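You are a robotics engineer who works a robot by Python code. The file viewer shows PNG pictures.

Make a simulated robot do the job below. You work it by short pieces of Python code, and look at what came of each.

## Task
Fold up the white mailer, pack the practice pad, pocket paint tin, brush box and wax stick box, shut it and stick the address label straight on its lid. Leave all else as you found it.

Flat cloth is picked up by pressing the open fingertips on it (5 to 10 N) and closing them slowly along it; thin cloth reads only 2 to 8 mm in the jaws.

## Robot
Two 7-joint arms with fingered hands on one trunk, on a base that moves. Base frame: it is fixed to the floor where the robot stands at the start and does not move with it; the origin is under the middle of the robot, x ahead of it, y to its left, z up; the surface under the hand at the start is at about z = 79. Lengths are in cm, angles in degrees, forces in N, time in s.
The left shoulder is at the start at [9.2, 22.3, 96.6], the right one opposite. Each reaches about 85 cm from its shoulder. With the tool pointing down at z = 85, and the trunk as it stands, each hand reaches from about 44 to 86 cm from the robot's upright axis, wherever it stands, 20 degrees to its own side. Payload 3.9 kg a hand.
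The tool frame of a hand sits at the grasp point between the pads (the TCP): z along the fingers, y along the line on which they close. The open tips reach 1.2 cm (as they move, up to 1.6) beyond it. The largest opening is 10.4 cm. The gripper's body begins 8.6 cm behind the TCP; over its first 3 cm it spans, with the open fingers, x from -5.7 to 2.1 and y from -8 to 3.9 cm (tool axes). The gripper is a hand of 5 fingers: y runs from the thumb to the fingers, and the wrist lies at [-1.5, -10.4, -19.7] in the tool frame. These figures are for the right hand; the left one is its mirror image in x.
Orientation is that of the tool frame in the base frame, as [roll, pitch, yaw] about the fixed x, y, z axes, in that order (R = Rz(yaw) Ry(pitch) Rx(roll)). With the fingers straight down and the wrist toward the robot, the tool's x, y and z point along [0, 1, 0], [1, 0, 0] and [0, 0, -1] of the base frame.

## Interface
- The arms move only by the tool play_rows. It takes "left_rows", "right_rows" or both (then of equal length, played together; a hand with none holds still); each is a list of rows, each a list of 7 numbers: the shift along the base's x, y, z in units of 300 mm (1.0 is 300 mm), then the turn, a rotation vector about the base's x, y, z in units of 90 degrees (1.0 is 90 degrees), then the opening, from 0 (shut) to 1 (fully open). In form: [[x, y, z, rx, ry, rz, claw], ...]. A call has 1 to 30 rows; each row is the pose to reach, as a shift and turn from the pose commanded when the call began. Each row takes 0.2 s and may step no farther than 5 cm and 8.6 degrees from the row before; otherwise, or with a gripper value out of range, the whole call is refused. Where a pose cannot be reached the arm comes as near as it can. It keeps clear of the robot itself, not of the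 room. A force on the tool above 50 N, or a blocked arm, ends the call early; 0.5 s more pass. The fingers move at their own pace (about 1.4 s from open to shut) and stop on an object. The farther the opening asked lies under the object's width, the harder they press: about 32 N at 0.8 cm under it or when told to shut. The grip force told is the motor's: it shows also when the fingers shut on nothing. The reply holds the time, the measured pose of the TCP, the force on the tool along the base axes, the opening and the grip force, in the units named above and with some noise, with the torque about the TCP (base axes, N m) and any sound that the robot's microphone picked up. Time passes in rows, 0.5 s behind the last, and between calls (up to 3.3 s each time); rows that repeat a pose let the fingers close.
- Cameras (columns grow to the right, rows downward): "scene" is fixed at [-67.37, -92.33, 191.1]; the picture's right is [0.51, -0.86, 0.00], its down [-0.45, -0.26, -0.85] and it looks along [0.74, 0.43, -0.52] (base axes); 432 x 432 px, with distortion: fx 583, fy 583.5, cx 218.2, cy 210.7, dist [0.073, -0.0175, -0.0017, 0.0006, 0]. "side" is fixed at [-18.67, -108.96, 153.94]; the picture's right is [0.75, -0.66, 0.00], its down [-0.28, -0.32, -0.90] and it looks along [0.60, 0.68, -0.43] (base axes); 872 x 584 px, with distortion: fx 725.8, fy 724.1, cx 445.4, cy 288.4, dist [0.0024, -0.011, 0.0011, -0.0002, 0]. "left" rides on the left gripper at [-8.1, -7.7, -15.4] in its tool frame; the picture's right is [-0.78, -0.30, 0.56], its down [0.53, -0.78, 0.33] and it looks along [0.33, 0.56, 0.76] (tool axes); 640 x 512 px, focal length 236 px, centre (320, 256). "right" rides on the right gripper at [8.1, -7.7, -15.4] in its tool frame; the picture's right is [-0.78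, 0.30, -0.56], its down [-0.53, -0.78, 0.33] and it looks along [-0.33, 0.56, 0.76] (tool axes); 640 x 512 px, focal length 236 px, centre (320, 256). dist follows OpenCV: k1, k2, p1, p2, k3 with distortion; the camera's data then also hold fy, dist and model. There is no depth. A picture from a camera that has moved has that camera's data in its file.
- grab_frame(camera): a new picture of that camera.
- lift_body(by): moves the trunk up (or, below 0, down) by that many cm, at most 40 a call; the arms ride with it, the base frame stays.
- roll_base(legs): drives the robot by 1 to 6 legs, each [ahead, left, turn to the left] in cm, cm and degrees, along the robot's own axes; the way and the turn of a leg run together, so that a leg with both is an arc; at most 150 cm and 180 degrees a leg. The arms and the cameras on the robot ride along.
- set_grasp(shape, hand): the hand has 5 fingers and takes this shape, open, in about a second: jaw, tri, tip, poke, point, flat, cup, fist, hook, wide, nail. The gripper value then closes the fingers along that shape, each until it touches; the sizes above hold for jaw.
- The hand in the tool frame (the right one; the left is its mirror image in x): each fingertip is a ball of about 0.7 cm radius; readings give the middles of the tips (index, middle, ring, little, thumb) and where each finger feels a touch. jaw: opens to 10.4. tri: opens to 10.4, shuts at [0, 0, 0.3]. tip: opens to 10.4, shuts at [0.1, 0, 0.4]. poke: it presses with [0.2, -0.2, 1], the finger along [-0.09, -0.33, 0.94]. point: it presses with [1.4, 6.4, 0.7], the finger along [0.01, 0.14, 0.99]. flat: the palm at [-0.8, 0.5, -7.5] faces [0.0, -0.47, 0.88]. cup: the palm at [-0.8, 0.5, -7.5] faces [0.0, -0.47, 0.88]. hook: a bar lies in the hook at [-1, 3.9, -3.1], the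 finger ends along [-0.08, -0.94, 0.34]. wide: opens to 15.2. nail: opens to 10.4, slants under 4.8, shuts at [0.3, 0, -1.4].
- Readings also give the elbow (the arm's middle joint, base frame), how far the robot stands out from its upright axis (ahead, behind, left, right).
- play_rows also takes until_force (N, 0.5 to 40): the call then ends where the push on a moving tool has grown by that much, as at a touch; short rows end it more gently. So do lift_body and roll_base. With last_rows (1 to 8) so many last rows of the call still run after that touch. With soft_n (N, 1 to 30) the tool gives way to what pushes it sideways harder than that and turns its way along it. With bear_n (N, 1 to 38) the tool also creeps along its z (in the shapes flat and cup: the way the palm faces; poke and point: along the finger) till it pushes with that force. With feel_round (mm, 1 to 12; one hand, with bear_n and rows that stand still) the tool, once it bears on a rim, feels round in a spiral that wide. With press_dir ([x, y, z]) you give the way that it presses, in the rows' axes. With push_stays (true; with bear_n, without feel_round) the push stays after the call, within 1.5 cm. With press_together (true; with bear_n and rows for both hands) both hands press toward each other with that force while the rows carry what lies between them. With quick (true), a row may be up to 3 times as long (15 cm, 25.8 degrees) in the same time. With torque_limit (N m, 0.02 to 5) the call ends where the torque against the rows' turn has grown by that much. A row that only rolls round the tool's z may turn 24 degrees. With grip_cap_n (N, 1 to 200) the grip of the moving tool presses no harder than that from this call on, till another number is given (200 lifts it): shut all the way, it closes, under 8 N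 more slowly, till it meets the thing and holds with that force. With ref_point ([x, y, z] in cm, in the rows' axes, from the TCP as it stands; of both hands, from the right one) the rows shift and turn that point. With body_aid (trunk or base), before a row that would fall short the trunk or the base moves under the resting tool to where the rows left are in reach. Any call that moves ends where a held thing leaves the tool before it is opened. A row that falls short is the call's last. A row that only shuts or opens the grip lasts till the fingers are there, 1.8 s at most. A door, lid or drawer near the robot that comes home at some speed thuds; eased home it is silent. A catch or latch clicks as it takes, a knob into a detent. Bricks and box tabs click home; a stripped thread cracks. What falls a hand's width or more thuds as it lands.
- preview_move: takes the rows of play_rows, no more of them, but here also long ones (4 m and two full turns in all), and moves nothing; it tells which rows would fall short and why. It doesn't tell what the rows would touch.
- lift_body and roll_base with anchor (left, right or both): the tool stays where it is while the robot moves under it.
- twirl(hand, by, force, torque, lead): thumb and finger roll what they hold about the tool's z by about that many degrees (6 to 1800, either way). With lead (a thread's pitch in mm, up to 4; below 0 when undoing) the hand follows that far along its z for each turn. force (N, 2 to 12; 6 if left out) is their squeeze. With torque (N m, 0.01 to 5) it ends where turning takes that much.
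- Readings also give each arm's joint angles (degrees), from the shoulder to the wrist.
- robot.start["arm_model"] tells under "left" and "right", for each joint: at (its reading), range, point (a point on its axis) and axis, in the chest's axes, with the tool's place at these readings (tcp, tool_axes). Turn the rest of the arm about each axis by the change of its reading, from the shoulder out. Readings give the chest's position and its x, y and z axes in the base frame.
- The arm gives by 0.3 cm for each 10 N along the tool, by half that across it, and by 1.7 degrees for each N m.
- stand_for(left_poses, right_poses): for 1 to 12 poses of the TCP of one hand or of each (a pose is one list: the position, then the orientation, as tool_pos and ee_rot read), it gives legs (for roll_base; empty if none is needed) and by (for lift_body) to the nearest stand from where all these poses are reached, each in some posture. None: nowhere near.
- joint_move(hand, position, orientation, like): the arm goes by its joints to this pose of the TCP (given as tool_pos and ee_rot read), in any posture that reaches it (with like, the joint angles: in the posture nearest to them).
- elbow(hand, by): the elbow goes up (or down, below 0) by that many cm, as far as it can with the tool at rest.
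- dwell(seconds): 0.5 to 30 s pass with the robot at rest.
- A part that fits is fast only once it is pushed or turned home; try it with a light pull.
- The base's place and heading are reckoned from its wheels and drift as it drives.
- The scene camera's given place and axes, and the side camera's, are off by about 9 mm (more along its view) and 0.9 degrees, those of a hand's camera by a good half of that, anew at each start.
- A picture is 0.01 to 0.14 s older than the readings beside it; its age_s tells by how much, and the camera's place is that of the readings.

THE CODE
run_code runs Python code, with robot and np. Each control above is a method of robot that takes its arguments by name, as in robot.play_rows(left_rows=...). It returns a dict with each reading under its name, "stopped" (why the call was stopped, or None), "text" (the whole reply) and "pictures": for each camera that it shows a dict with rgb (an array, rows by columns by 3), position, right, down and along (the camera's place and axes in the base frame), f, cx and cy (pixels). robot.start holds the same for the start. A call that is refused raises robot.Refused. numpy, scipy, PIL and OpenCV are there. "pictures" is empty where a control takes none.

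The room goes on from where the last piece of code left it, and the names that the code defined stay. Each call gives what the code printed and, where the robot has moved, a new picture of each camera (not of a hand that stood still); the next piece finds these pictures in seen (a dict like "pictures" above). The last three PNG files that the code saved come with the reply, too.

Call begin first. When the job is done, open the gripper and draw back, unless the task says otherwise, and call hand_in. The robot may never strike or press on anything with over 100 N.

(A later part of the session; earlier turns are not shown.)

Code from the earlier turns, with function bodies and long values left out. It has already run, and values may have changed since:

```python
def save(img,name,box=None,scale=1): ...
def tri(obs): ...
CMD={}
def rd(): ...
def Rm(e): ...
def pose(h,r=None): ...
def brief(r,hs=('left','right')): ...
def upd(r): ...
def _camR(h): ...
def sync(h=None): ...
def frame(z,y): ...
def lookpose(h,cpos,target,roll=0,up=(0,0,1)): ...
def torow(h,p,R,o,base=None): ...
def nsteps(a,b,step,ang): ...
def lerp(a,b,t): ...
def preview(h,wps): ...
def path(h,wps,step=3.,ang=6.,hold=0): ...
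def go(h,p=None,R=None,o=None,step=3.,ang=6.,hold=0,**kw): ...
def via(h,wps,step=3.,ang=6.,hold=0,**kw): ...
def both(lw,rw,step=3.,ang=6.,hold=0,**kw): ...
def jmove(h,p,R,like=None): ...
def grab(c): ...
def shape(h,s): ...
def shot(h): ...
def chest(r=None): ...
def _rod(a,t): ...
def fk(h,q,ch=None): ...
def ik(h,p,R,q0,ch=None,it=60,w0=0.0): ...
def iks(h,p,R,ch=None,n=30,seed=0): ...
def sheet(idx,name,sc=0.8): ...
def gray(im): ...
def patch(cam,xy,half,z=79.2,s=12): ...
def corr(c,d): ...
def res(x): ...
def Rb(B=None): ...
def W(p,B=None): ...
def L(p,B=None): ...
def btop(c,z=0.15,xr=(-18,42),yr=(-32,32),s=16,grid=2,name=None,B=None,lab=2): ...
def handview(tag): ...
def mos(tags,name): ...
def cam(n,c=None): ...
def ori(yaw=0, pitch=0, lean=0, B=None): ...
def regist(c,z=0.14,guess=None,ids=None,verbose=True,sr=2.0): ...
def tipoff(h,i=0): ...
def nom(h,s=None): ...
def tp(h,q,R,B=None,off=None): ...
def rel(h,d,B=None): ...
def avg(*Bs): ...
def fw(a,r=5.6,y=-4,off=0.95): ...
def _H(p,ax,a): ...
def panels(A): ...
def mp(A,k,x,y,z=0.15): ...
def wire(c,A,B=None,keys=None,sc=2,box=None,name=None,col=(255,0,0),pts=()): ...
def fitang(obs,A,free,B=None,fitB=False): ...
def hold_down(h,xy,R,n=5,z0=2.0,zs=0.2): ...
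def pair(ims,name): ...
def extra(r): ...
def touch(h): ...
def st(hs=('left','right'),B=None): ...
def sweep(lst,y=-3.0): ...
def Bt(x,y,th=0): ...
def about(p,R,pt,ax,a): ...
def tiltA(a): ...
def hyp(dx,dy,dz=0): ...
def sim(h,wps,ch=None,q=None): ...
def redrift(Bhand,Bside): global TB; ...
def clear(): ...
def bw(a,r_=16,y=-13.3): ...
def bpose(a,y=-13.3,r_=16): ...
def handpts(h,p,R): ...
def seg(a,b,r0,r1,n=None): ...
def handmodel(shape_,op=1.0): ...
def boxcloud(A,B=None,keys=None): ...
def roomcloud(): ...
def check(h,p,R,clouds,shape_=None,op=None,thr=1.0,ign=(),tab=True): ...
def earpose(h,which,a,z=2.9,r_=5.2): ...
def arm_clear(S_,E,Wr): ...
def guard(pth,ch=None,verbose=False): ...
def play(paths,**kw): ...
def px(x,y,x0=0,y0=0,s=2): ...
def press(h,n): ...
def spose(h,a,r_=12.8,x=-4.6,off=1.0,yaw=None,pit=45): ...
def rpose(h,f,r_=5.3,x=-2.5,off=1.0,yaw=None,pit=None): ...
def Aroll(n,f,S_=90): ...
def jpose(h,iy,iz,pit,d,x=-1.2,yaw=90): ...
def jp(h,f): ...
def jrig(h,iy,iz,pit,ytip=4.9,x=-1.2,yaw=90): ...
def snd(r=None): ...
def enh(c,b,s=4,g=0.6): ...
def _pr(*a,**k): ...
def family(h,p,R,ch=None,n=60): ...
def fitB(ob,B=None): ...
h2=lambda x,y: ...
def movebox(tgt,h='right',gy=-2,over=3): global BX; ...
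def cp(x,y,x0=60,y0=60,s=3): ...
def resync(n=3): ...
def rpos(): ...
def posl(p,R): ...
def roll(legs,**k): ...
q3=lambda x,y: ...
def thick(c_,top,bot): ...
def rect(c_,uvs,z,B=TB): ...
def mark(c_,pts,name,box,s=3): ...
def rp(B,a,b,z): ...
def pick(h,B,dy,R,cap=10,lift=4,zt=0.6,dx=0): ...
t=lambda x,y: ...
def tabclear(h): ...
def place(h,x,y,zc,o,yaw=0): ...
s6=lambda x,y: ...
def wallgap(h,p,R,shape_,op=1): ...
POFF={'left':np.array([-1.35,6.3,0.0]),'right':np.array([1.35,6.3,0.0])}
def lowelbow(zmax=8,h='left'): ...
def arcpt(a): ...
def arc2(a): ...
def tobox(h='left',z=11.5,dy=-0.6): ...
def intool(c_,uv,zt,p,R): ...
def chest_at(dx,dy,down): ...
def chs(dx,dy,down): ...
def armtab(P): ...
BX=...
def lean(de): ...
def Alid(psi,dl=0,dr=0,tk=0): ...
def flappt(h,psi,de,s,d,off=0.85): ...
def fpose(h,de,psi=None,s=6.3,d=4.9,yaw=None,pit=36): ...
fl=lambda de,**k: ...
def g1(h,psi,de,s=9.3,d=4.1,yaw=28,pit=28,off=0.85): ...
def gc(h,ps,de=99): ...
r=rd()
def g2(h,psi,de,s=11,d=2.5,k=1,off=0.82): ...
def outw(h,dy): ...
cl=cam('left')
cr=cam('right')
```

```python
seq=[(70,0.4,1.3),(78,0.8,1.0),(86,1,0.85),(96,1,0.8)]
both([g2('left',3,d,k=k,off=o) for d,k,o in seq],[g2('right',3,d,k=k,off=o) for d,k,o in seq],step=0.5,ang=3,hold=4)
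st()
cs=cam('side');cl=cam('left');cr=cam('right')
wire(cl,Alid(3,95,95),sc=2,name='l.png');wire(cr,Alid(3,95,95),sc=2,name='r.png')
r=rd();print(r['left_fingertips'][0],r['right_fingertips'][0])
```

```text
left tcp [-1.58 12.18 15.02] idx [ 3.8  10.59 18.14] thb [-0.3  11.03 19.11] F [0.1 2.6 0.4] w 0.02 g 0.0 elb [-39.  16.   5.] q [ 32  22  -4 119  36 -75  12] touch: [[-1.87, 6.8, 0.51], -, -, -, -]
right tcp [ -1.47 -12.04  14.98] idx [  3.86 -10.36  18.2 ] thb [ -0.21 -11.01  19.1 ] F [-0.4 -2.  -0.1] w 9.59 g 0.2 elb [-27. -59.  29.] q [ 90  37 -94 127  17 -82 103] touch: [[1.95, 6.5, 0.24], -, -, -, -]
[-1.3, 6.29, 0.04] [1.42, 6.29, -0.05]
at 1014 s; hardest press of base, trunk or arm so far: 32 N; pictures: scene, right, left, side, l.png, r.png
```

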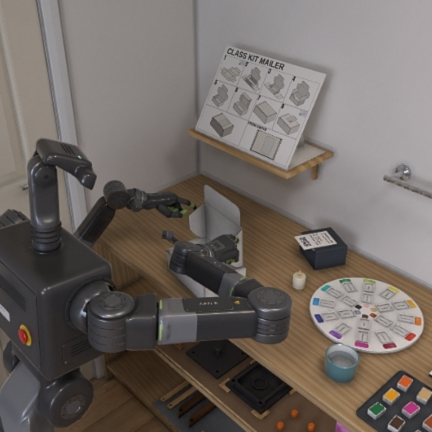

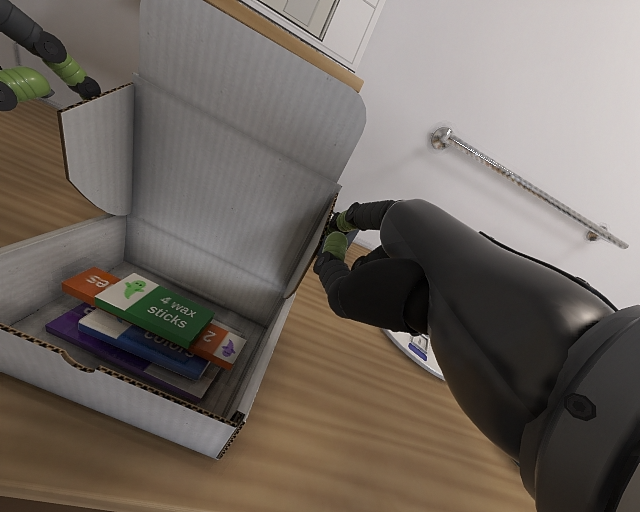

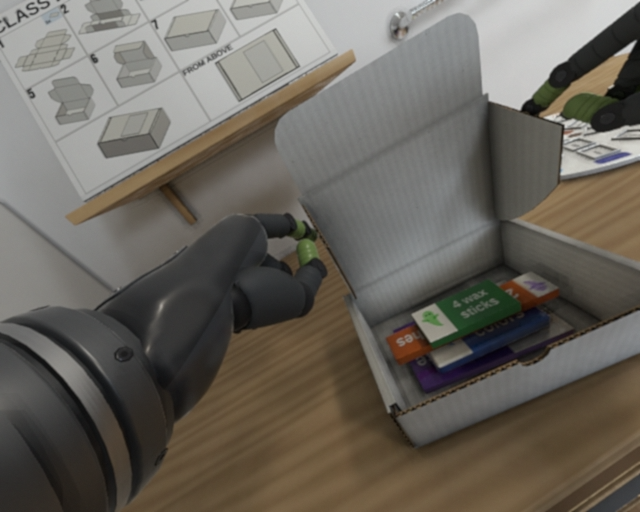

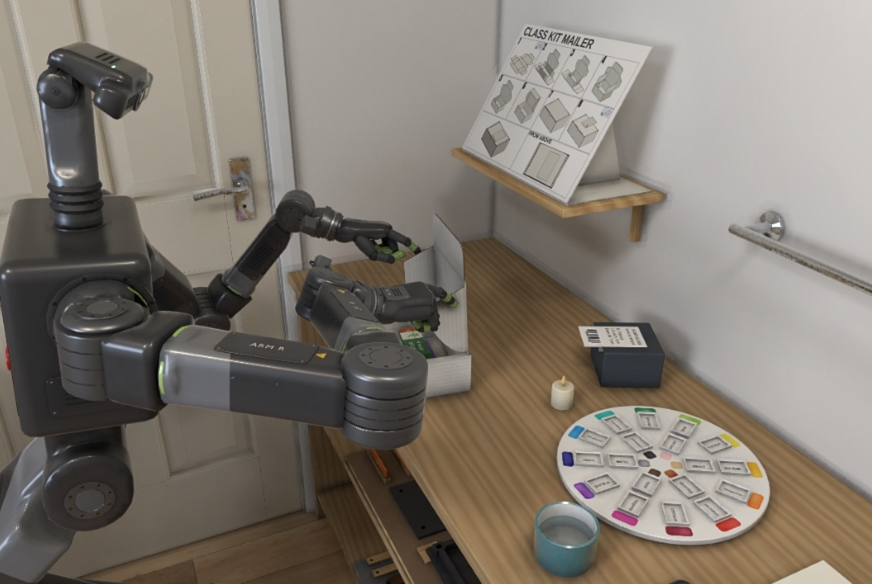

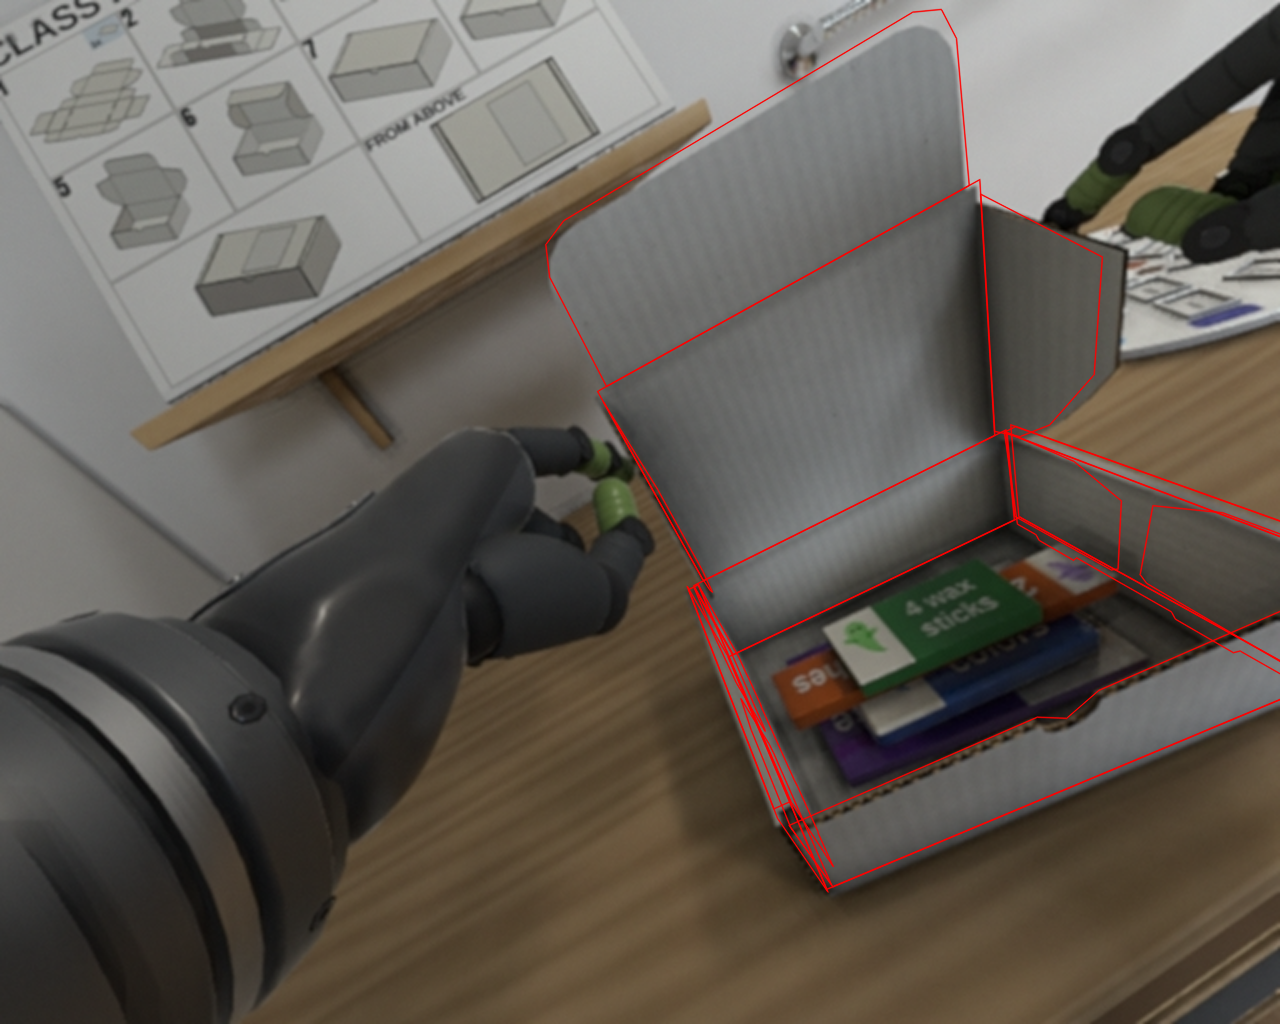

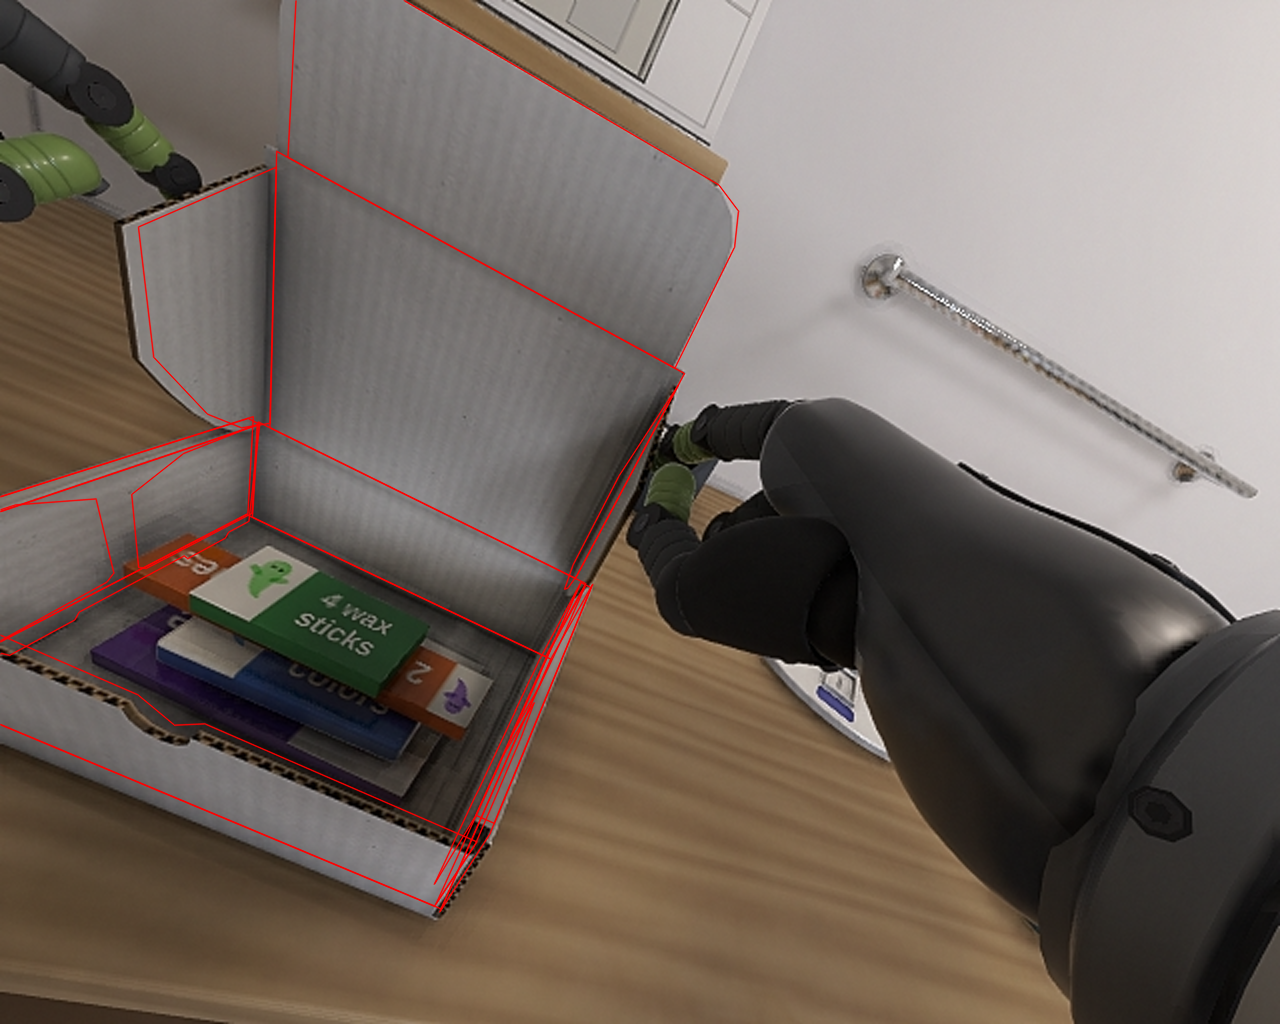

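```python
YW={'left':0,'right':3};OF={'left':0.42,'right':0.55}
def g3(h,psi,s=11,d=2.5):
    sg=-1 if h=='right' else 1
    return tp(h,flappt(h,psi,96,s,d,OF[h]),ori(-sg*YW[h],28,-sg*12),off=POFF[h])
both([g3('left',3)],[g3('right',3)],step=0.2,ang=2,hold=4)
st()
cs=cam('side');cl=cam('left');cr=cam('right')
wire(cl,Alid(5,95,95),sc=2,name='l.png');wire(cr,Alid(5,95,95),sc=2,name='r.png')
r=rd();print(r['left_fingertips'][0],r['right_fingertips'][0])
```

```text
left tcp [-1.81 10.78 15.08] idx [ 3.63 10.06 18.42] thb [-0.36  9.89 19.18] F [-0.1  2.5 -0.5] w 9.6 g 0.1 elb [-39.  13.   4.] q [ 31  17  -8 124  19 -79  22] touch: [[-1.96, 6.73, 0.37], -, -, -, -]
right tcp [ -1.69 -11.24  15.03] idx [  3.72 -10.34  18.29] thb [ -0.31 -10.37  19.15] F [ 0.  -2.4 -0.4] w 9.59 g 0.0 elb [-26. -56.  28.] q [ 90  31 -93 125  17 -93 107] touch: [[1.93, 6.52, 0.26], -, -, -, -]
[-1.45, 6.26, -0.17] [1.32, 6.24, -0.15]
at 1017 s; hardest press of base, trunk or arm so far: 32 N; pictures: scene, right, left, side, l.png, r.png
```

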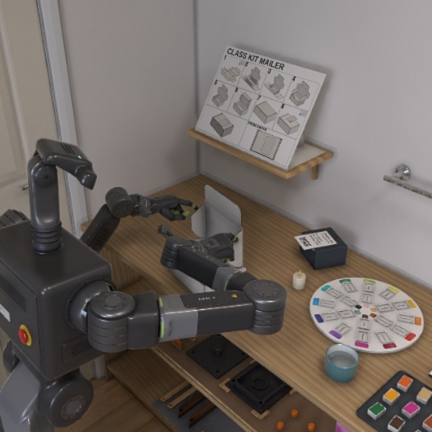

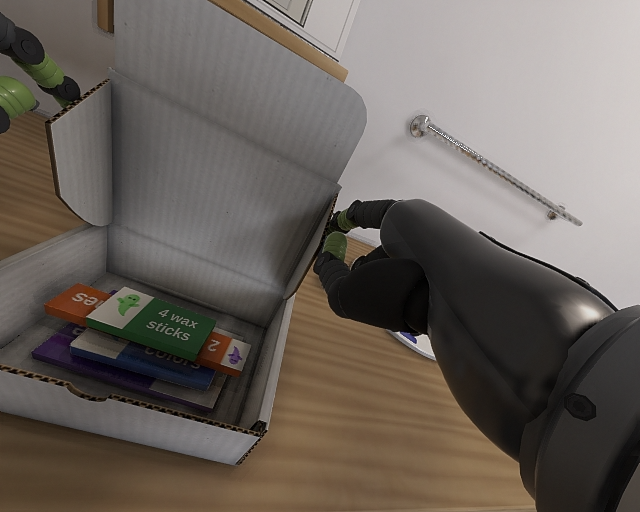

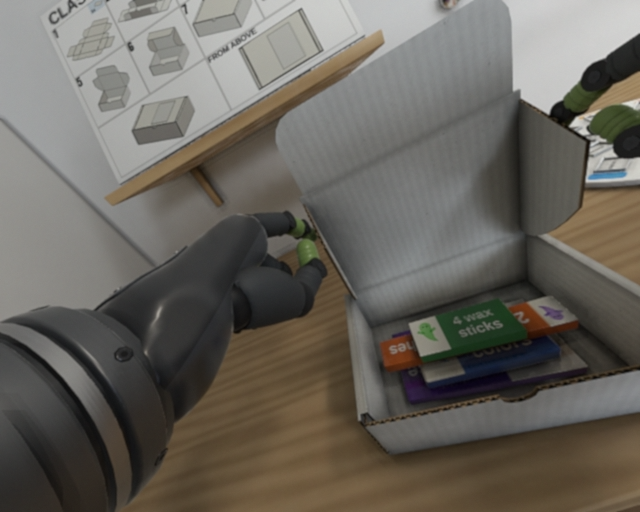

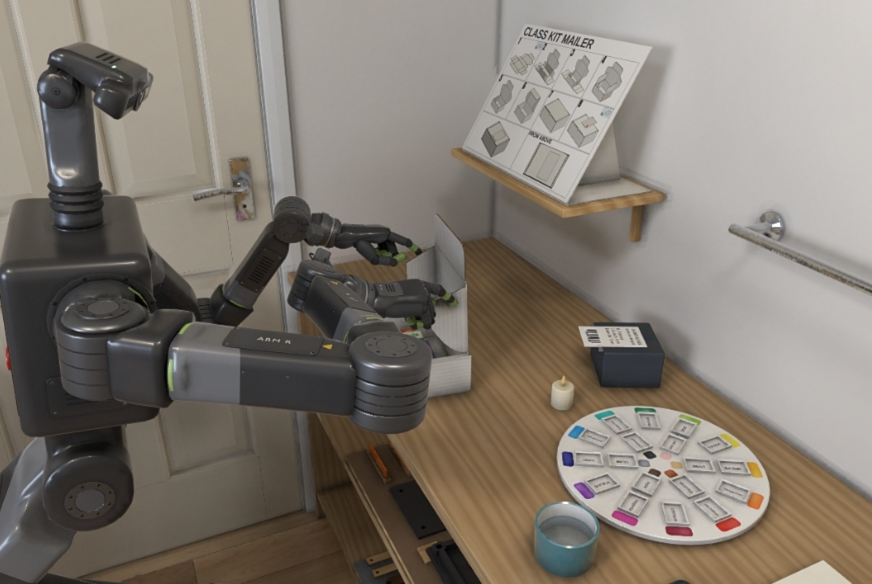

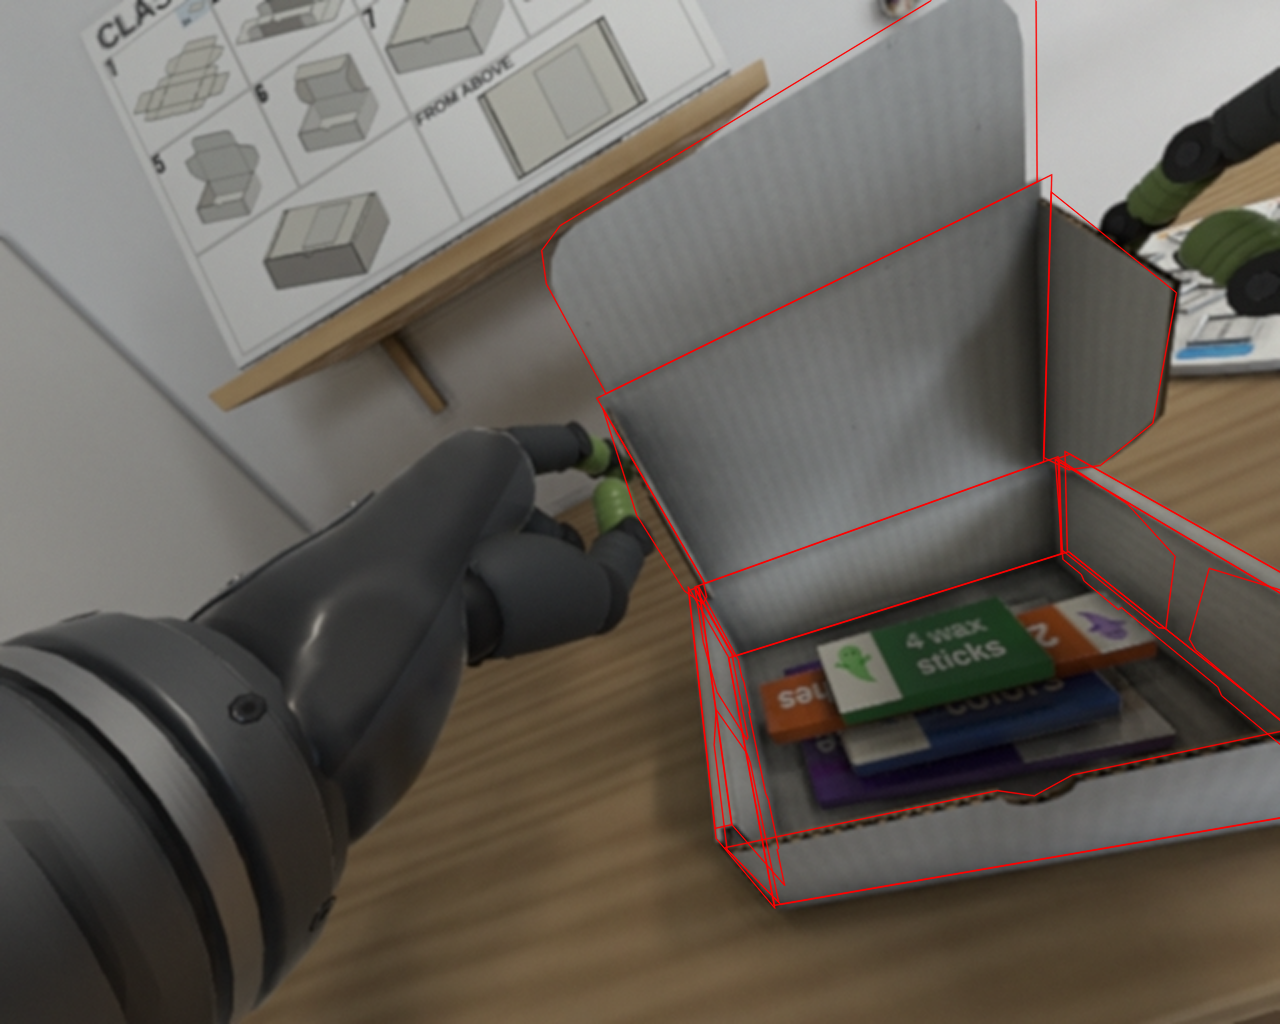

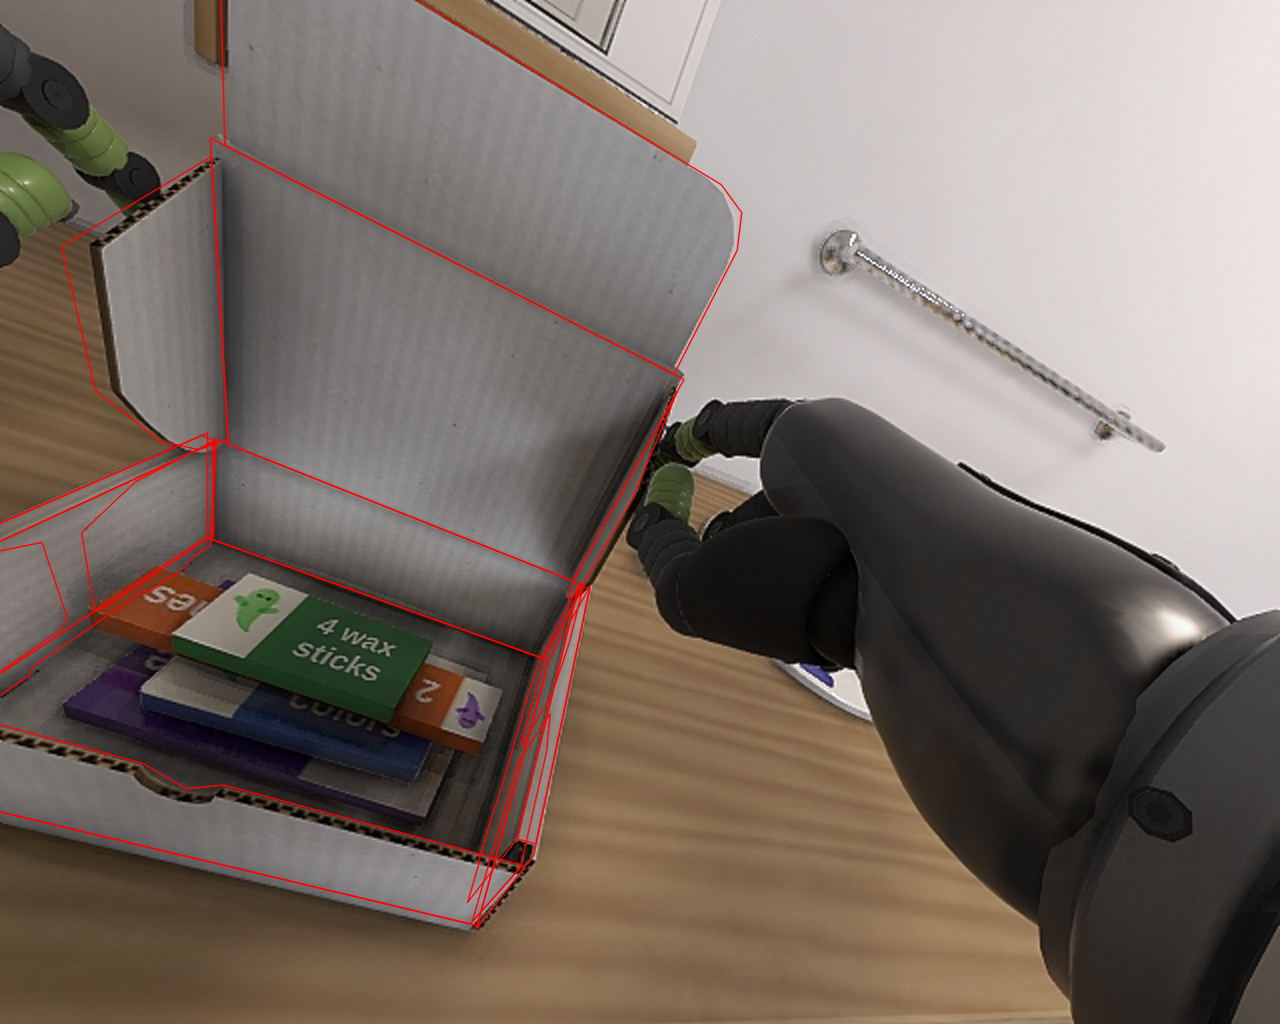

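```python
YW={'left':-2,'right':3};OF={'left':0.55,'right':0.36}
both([g3('left',3)],[g3('right',3)],step=0.1,ang=2,hold=2)
st()
def gc(h,ps): return g3(h,ps,s=11-0.3*ps/60)
pp=(6,9,12,15,18)
both([gc('left',p) for p in pp],[gc('right',p) for p in pp],step=0.3,hold=4)
st()
cs=cam('side');cl=cam('left');cr=cam('right')
wire(cl,Alid(18,95,95),sc=2,name='l.png');wire(cr,Alid(18,95,95),sc=2,name='r.png')
```

```text
left tcp [-1.68 10.69 15.11] idx [ 3.91 10.18 18.29] thb [-0.21  9.83 19.2 ] F [-0.1  2.4  0.5] w 9.6 g 0.1 elb [-39.  12.   4.] q [ 31  16  -9 125  17 -79  23] touch: [[-1.85, 6.5, 0.42], -, -, -, -]
right tcp [ -1.73 -11.05  14.89] idx [  3.76 -10.05  18.04] thb [ -0.34 -10.18  19.01] F [ 0.2 -2.8 -0.2] w 9.59 g 0.0 elb [-25. -56.  28.] q [ 90  31 -93 125  17 -93 107] touch: [[1.89, 6.7, 0.39], -, -, -, -]
left tcp [-4.45 10.53 13.83] idx [ 1.15 10.01 17.  ] thb [-2.97  9.67 17.92] F [0.2 1.  0.3] w 0.01 g 0.0 elb [-42.  13.   3.] q [ 25  17  -8 129  17 -78  23] touch: [[-2.0, 6.28, 0.11], -, -, -, -]
right tcp [ -4.4  -10.91  13.6 ] idx [ 1.   -9.84 16.71] thb [ -3.01 -10.03  17.71] F [ 0.1 -1.1  0.4] w 9.59 g 0.1 elb [-26. -55.  28.] q [ 88  30 -95 128  14 -97 110] touch: [[1.88, 6.4, 0.44], -, -, -, -]
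at 1021 s; hardest press of base, trunk or arm so far: 32 N; pictures: scene, right, left, side, l.png, r.png
```

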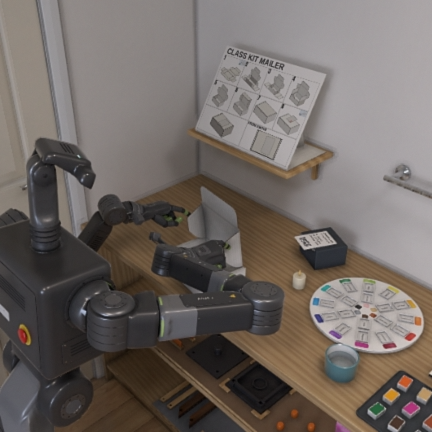

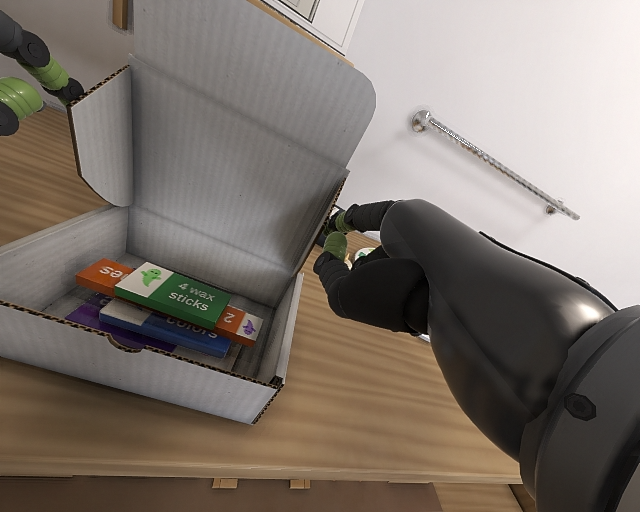

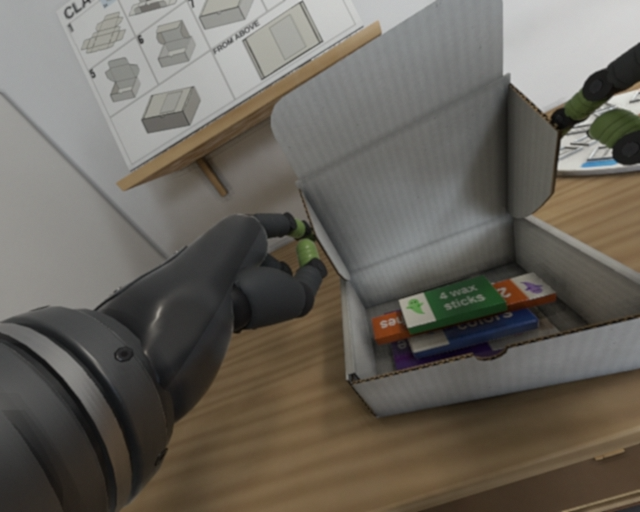

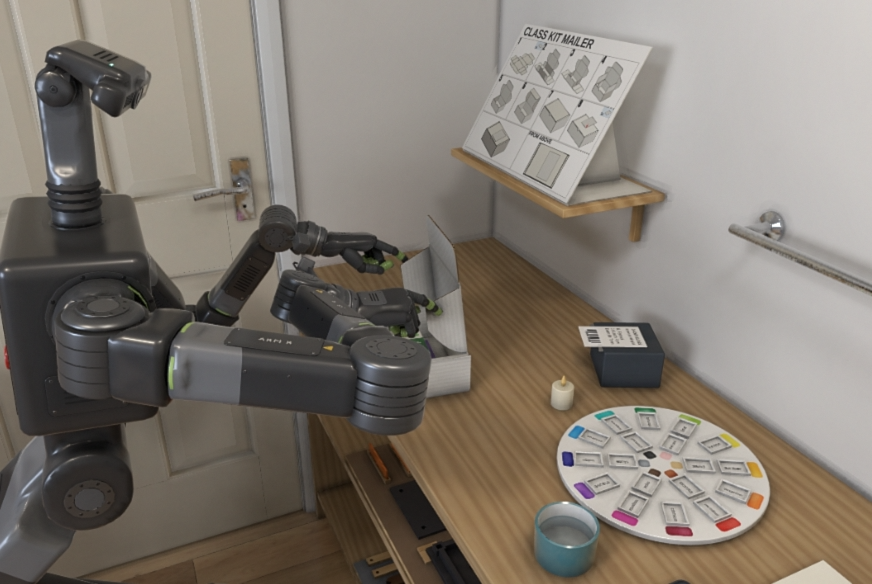

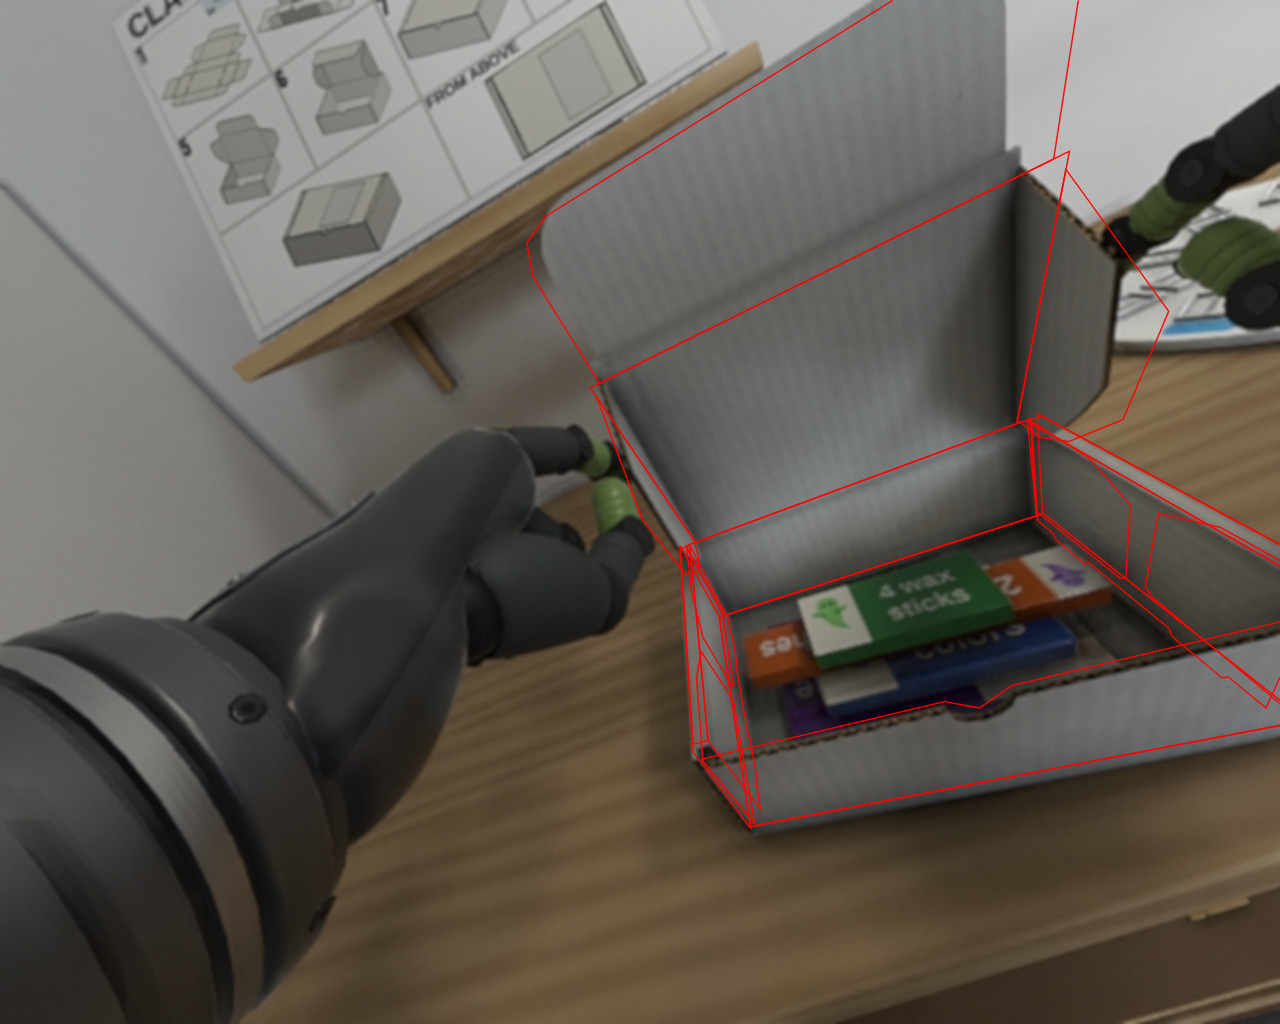

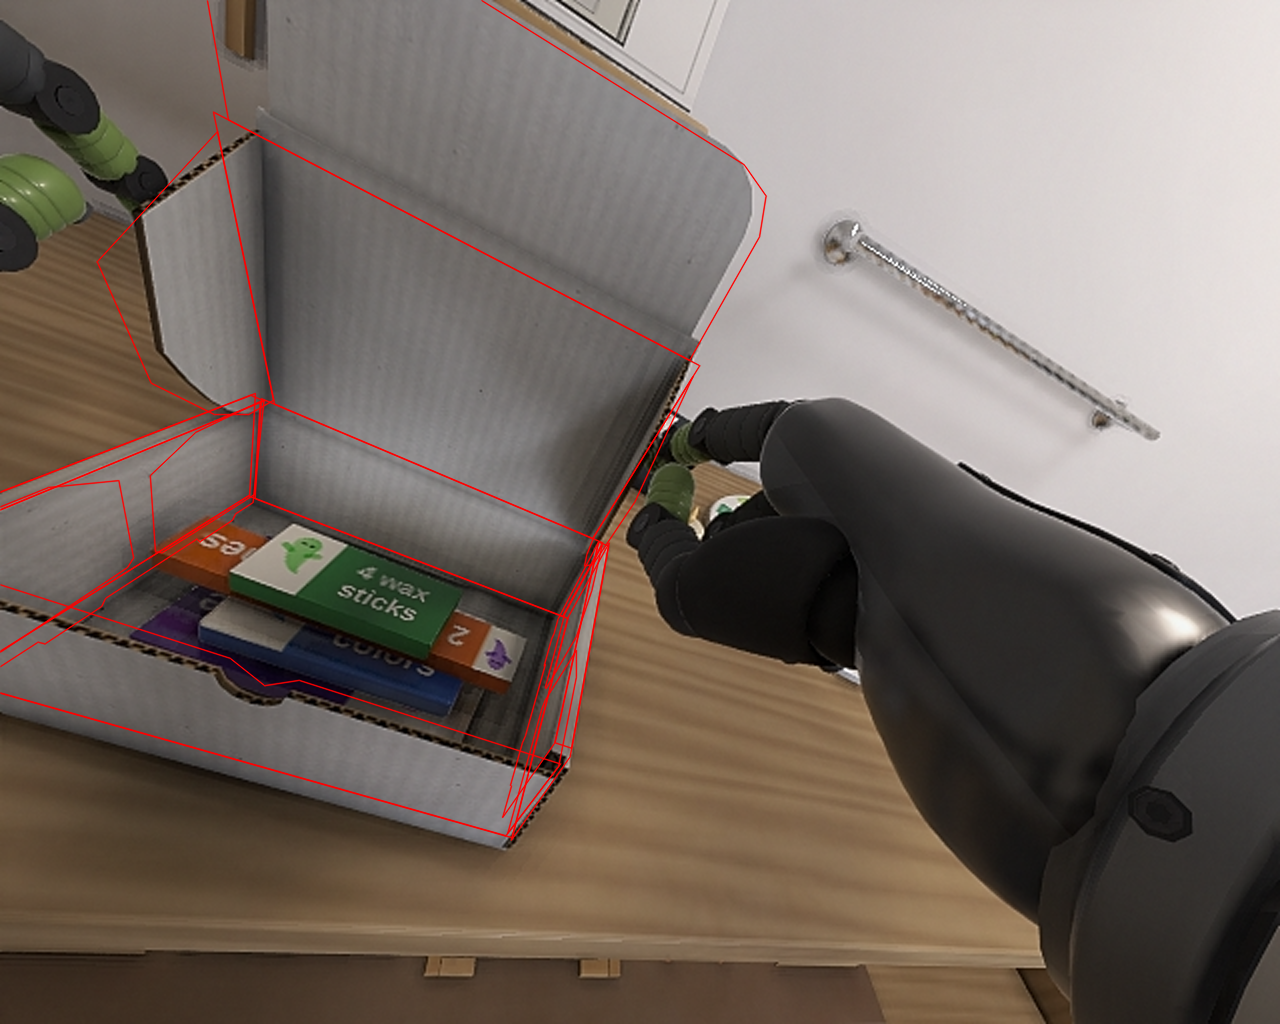

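```python
save(cr['rgb'],'r.png',(70,160,170,250),10)
save(cl['rgb'],'l.png',(480,170,580,260),10)
from PIL import Image
a=Image.fromarray(cr['rgb']).crop((260,230,340,320)).resize((720,810),Image.BICUBIC)
b=Image.fromarray(cl['rgb']).crop((310,230,390,320)).resize((720,810),Image.BICUBIC)
m=Image.new('RGB',(1440,810));m.paste(b,(0,0));m.paste(a,(720,0));m.save('m.png')
```

```text
at 1021 s; hardest press of base, trunk or arm so far: 32 N; pictures: r.png, l.png, m.png
```

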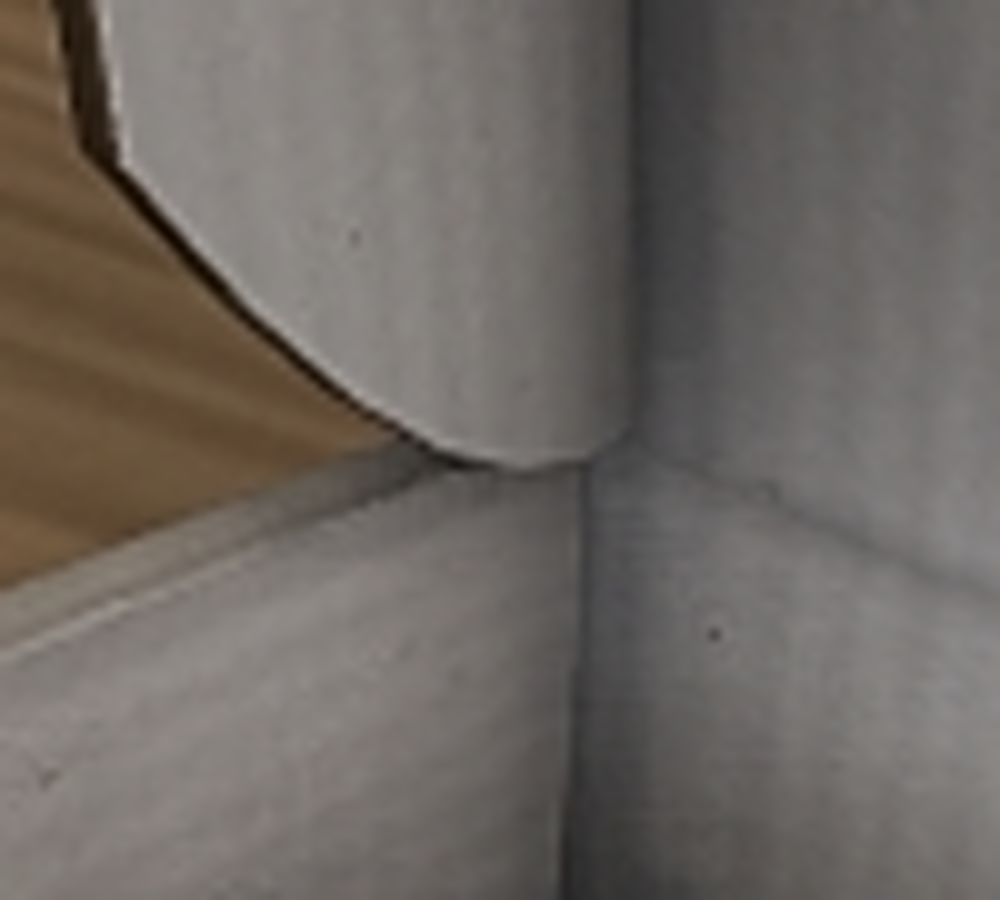

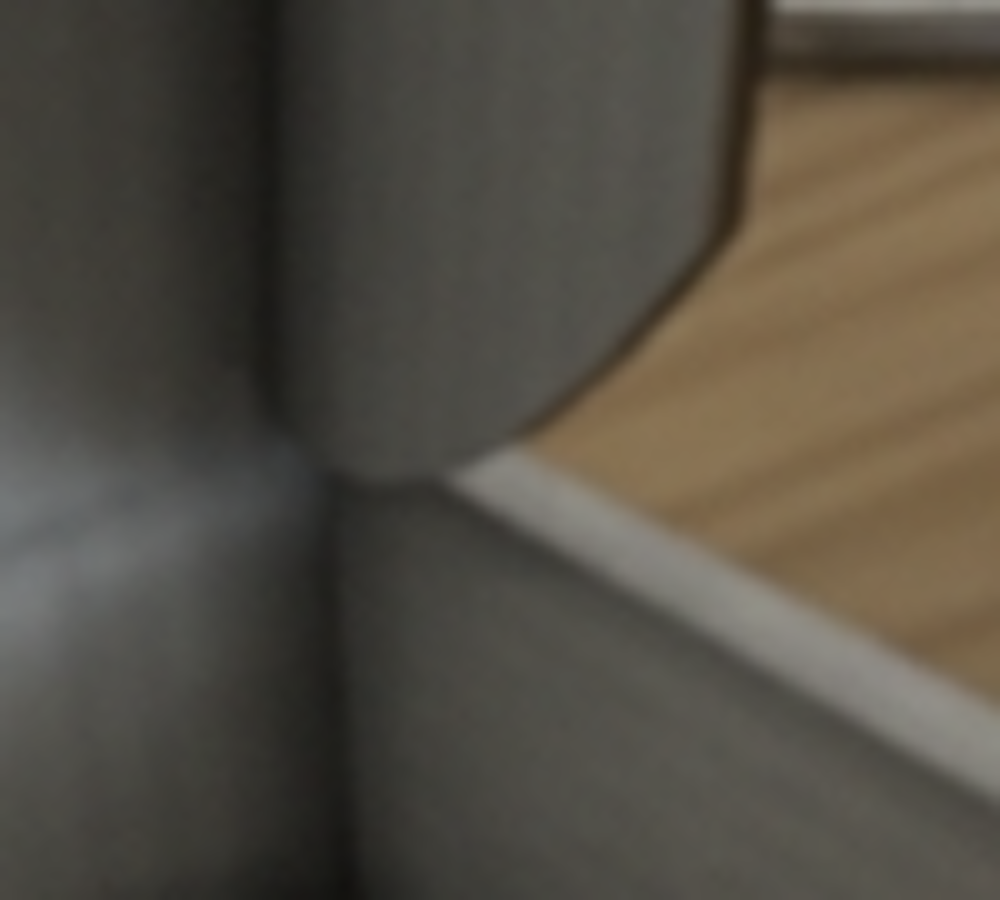

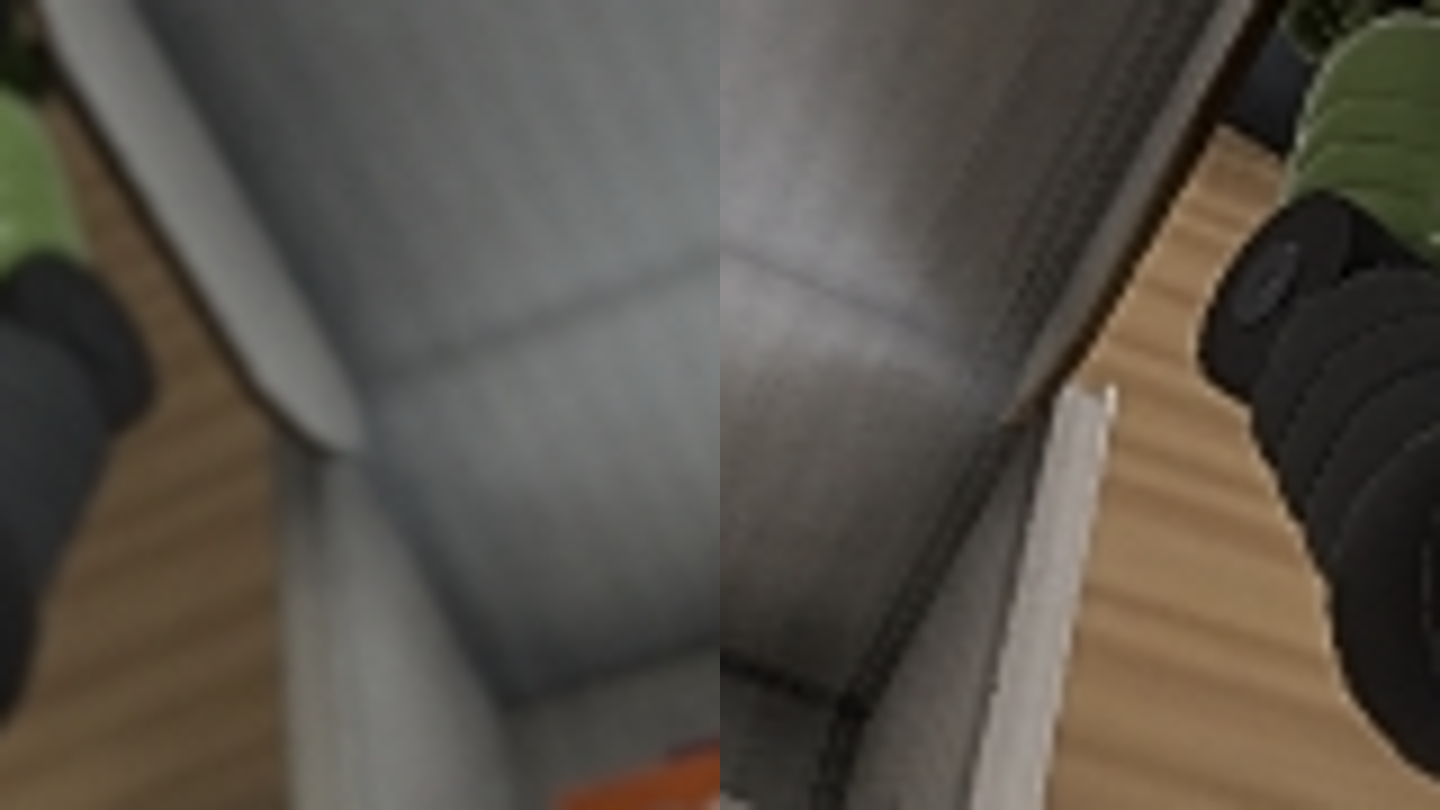

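```python
def lidang(c,box=None):
    return None
a0=cam('side')['rgb']
r=robot.dwell(seconds=6);upd(r);st()
a1=cam('side')['rgb']
a=Image.fromarray(a0).crop((390,200,490,370)).resize((600,1020),Image.BICUBIC)
b=Image.fromarray(a1).crop((390,200,490,370)).resize((600,1020),Image.BICUBIC)
m=Image.new('RGB',(1200,1020));m.paste(a,(0,0));m.paste(b,(600,0));m.save('m.png')
cr=cam('right');wire(cr,Alid(8,92,92),sc=2,name='r.png')
```

```text
left tcp [-4.45 10.53 13.84] idx [ 1.14 10.02 17.02] thb [-2.98  9.67 17.93] F [0.1 0.9 0.2] w 0.01 g 0.0 elb [-42.  13.   3.] q [ 25  17  -8 129  17 -78  23] touch: [[-2.03, 6.21, 0.13], -, -, -, -]
right tcp [ -4.4  -10.91  13.61] idx [ 0.96 -9.9  16.78] thb [ -3.01 -10.04  17.73] F [ 0.3 -1.1  0.1] w 0.0 g 0.0 elb [-26. -55.  28.] q [ 88  30 -95 128  14 -97 110] touch: [[1.85, 6.38, 0.38], -, -, -, -]
at 1027 s; hardest press of base, trunk or arm so far: 32 N; pictures: scene, left, side, m.png, r.png
```

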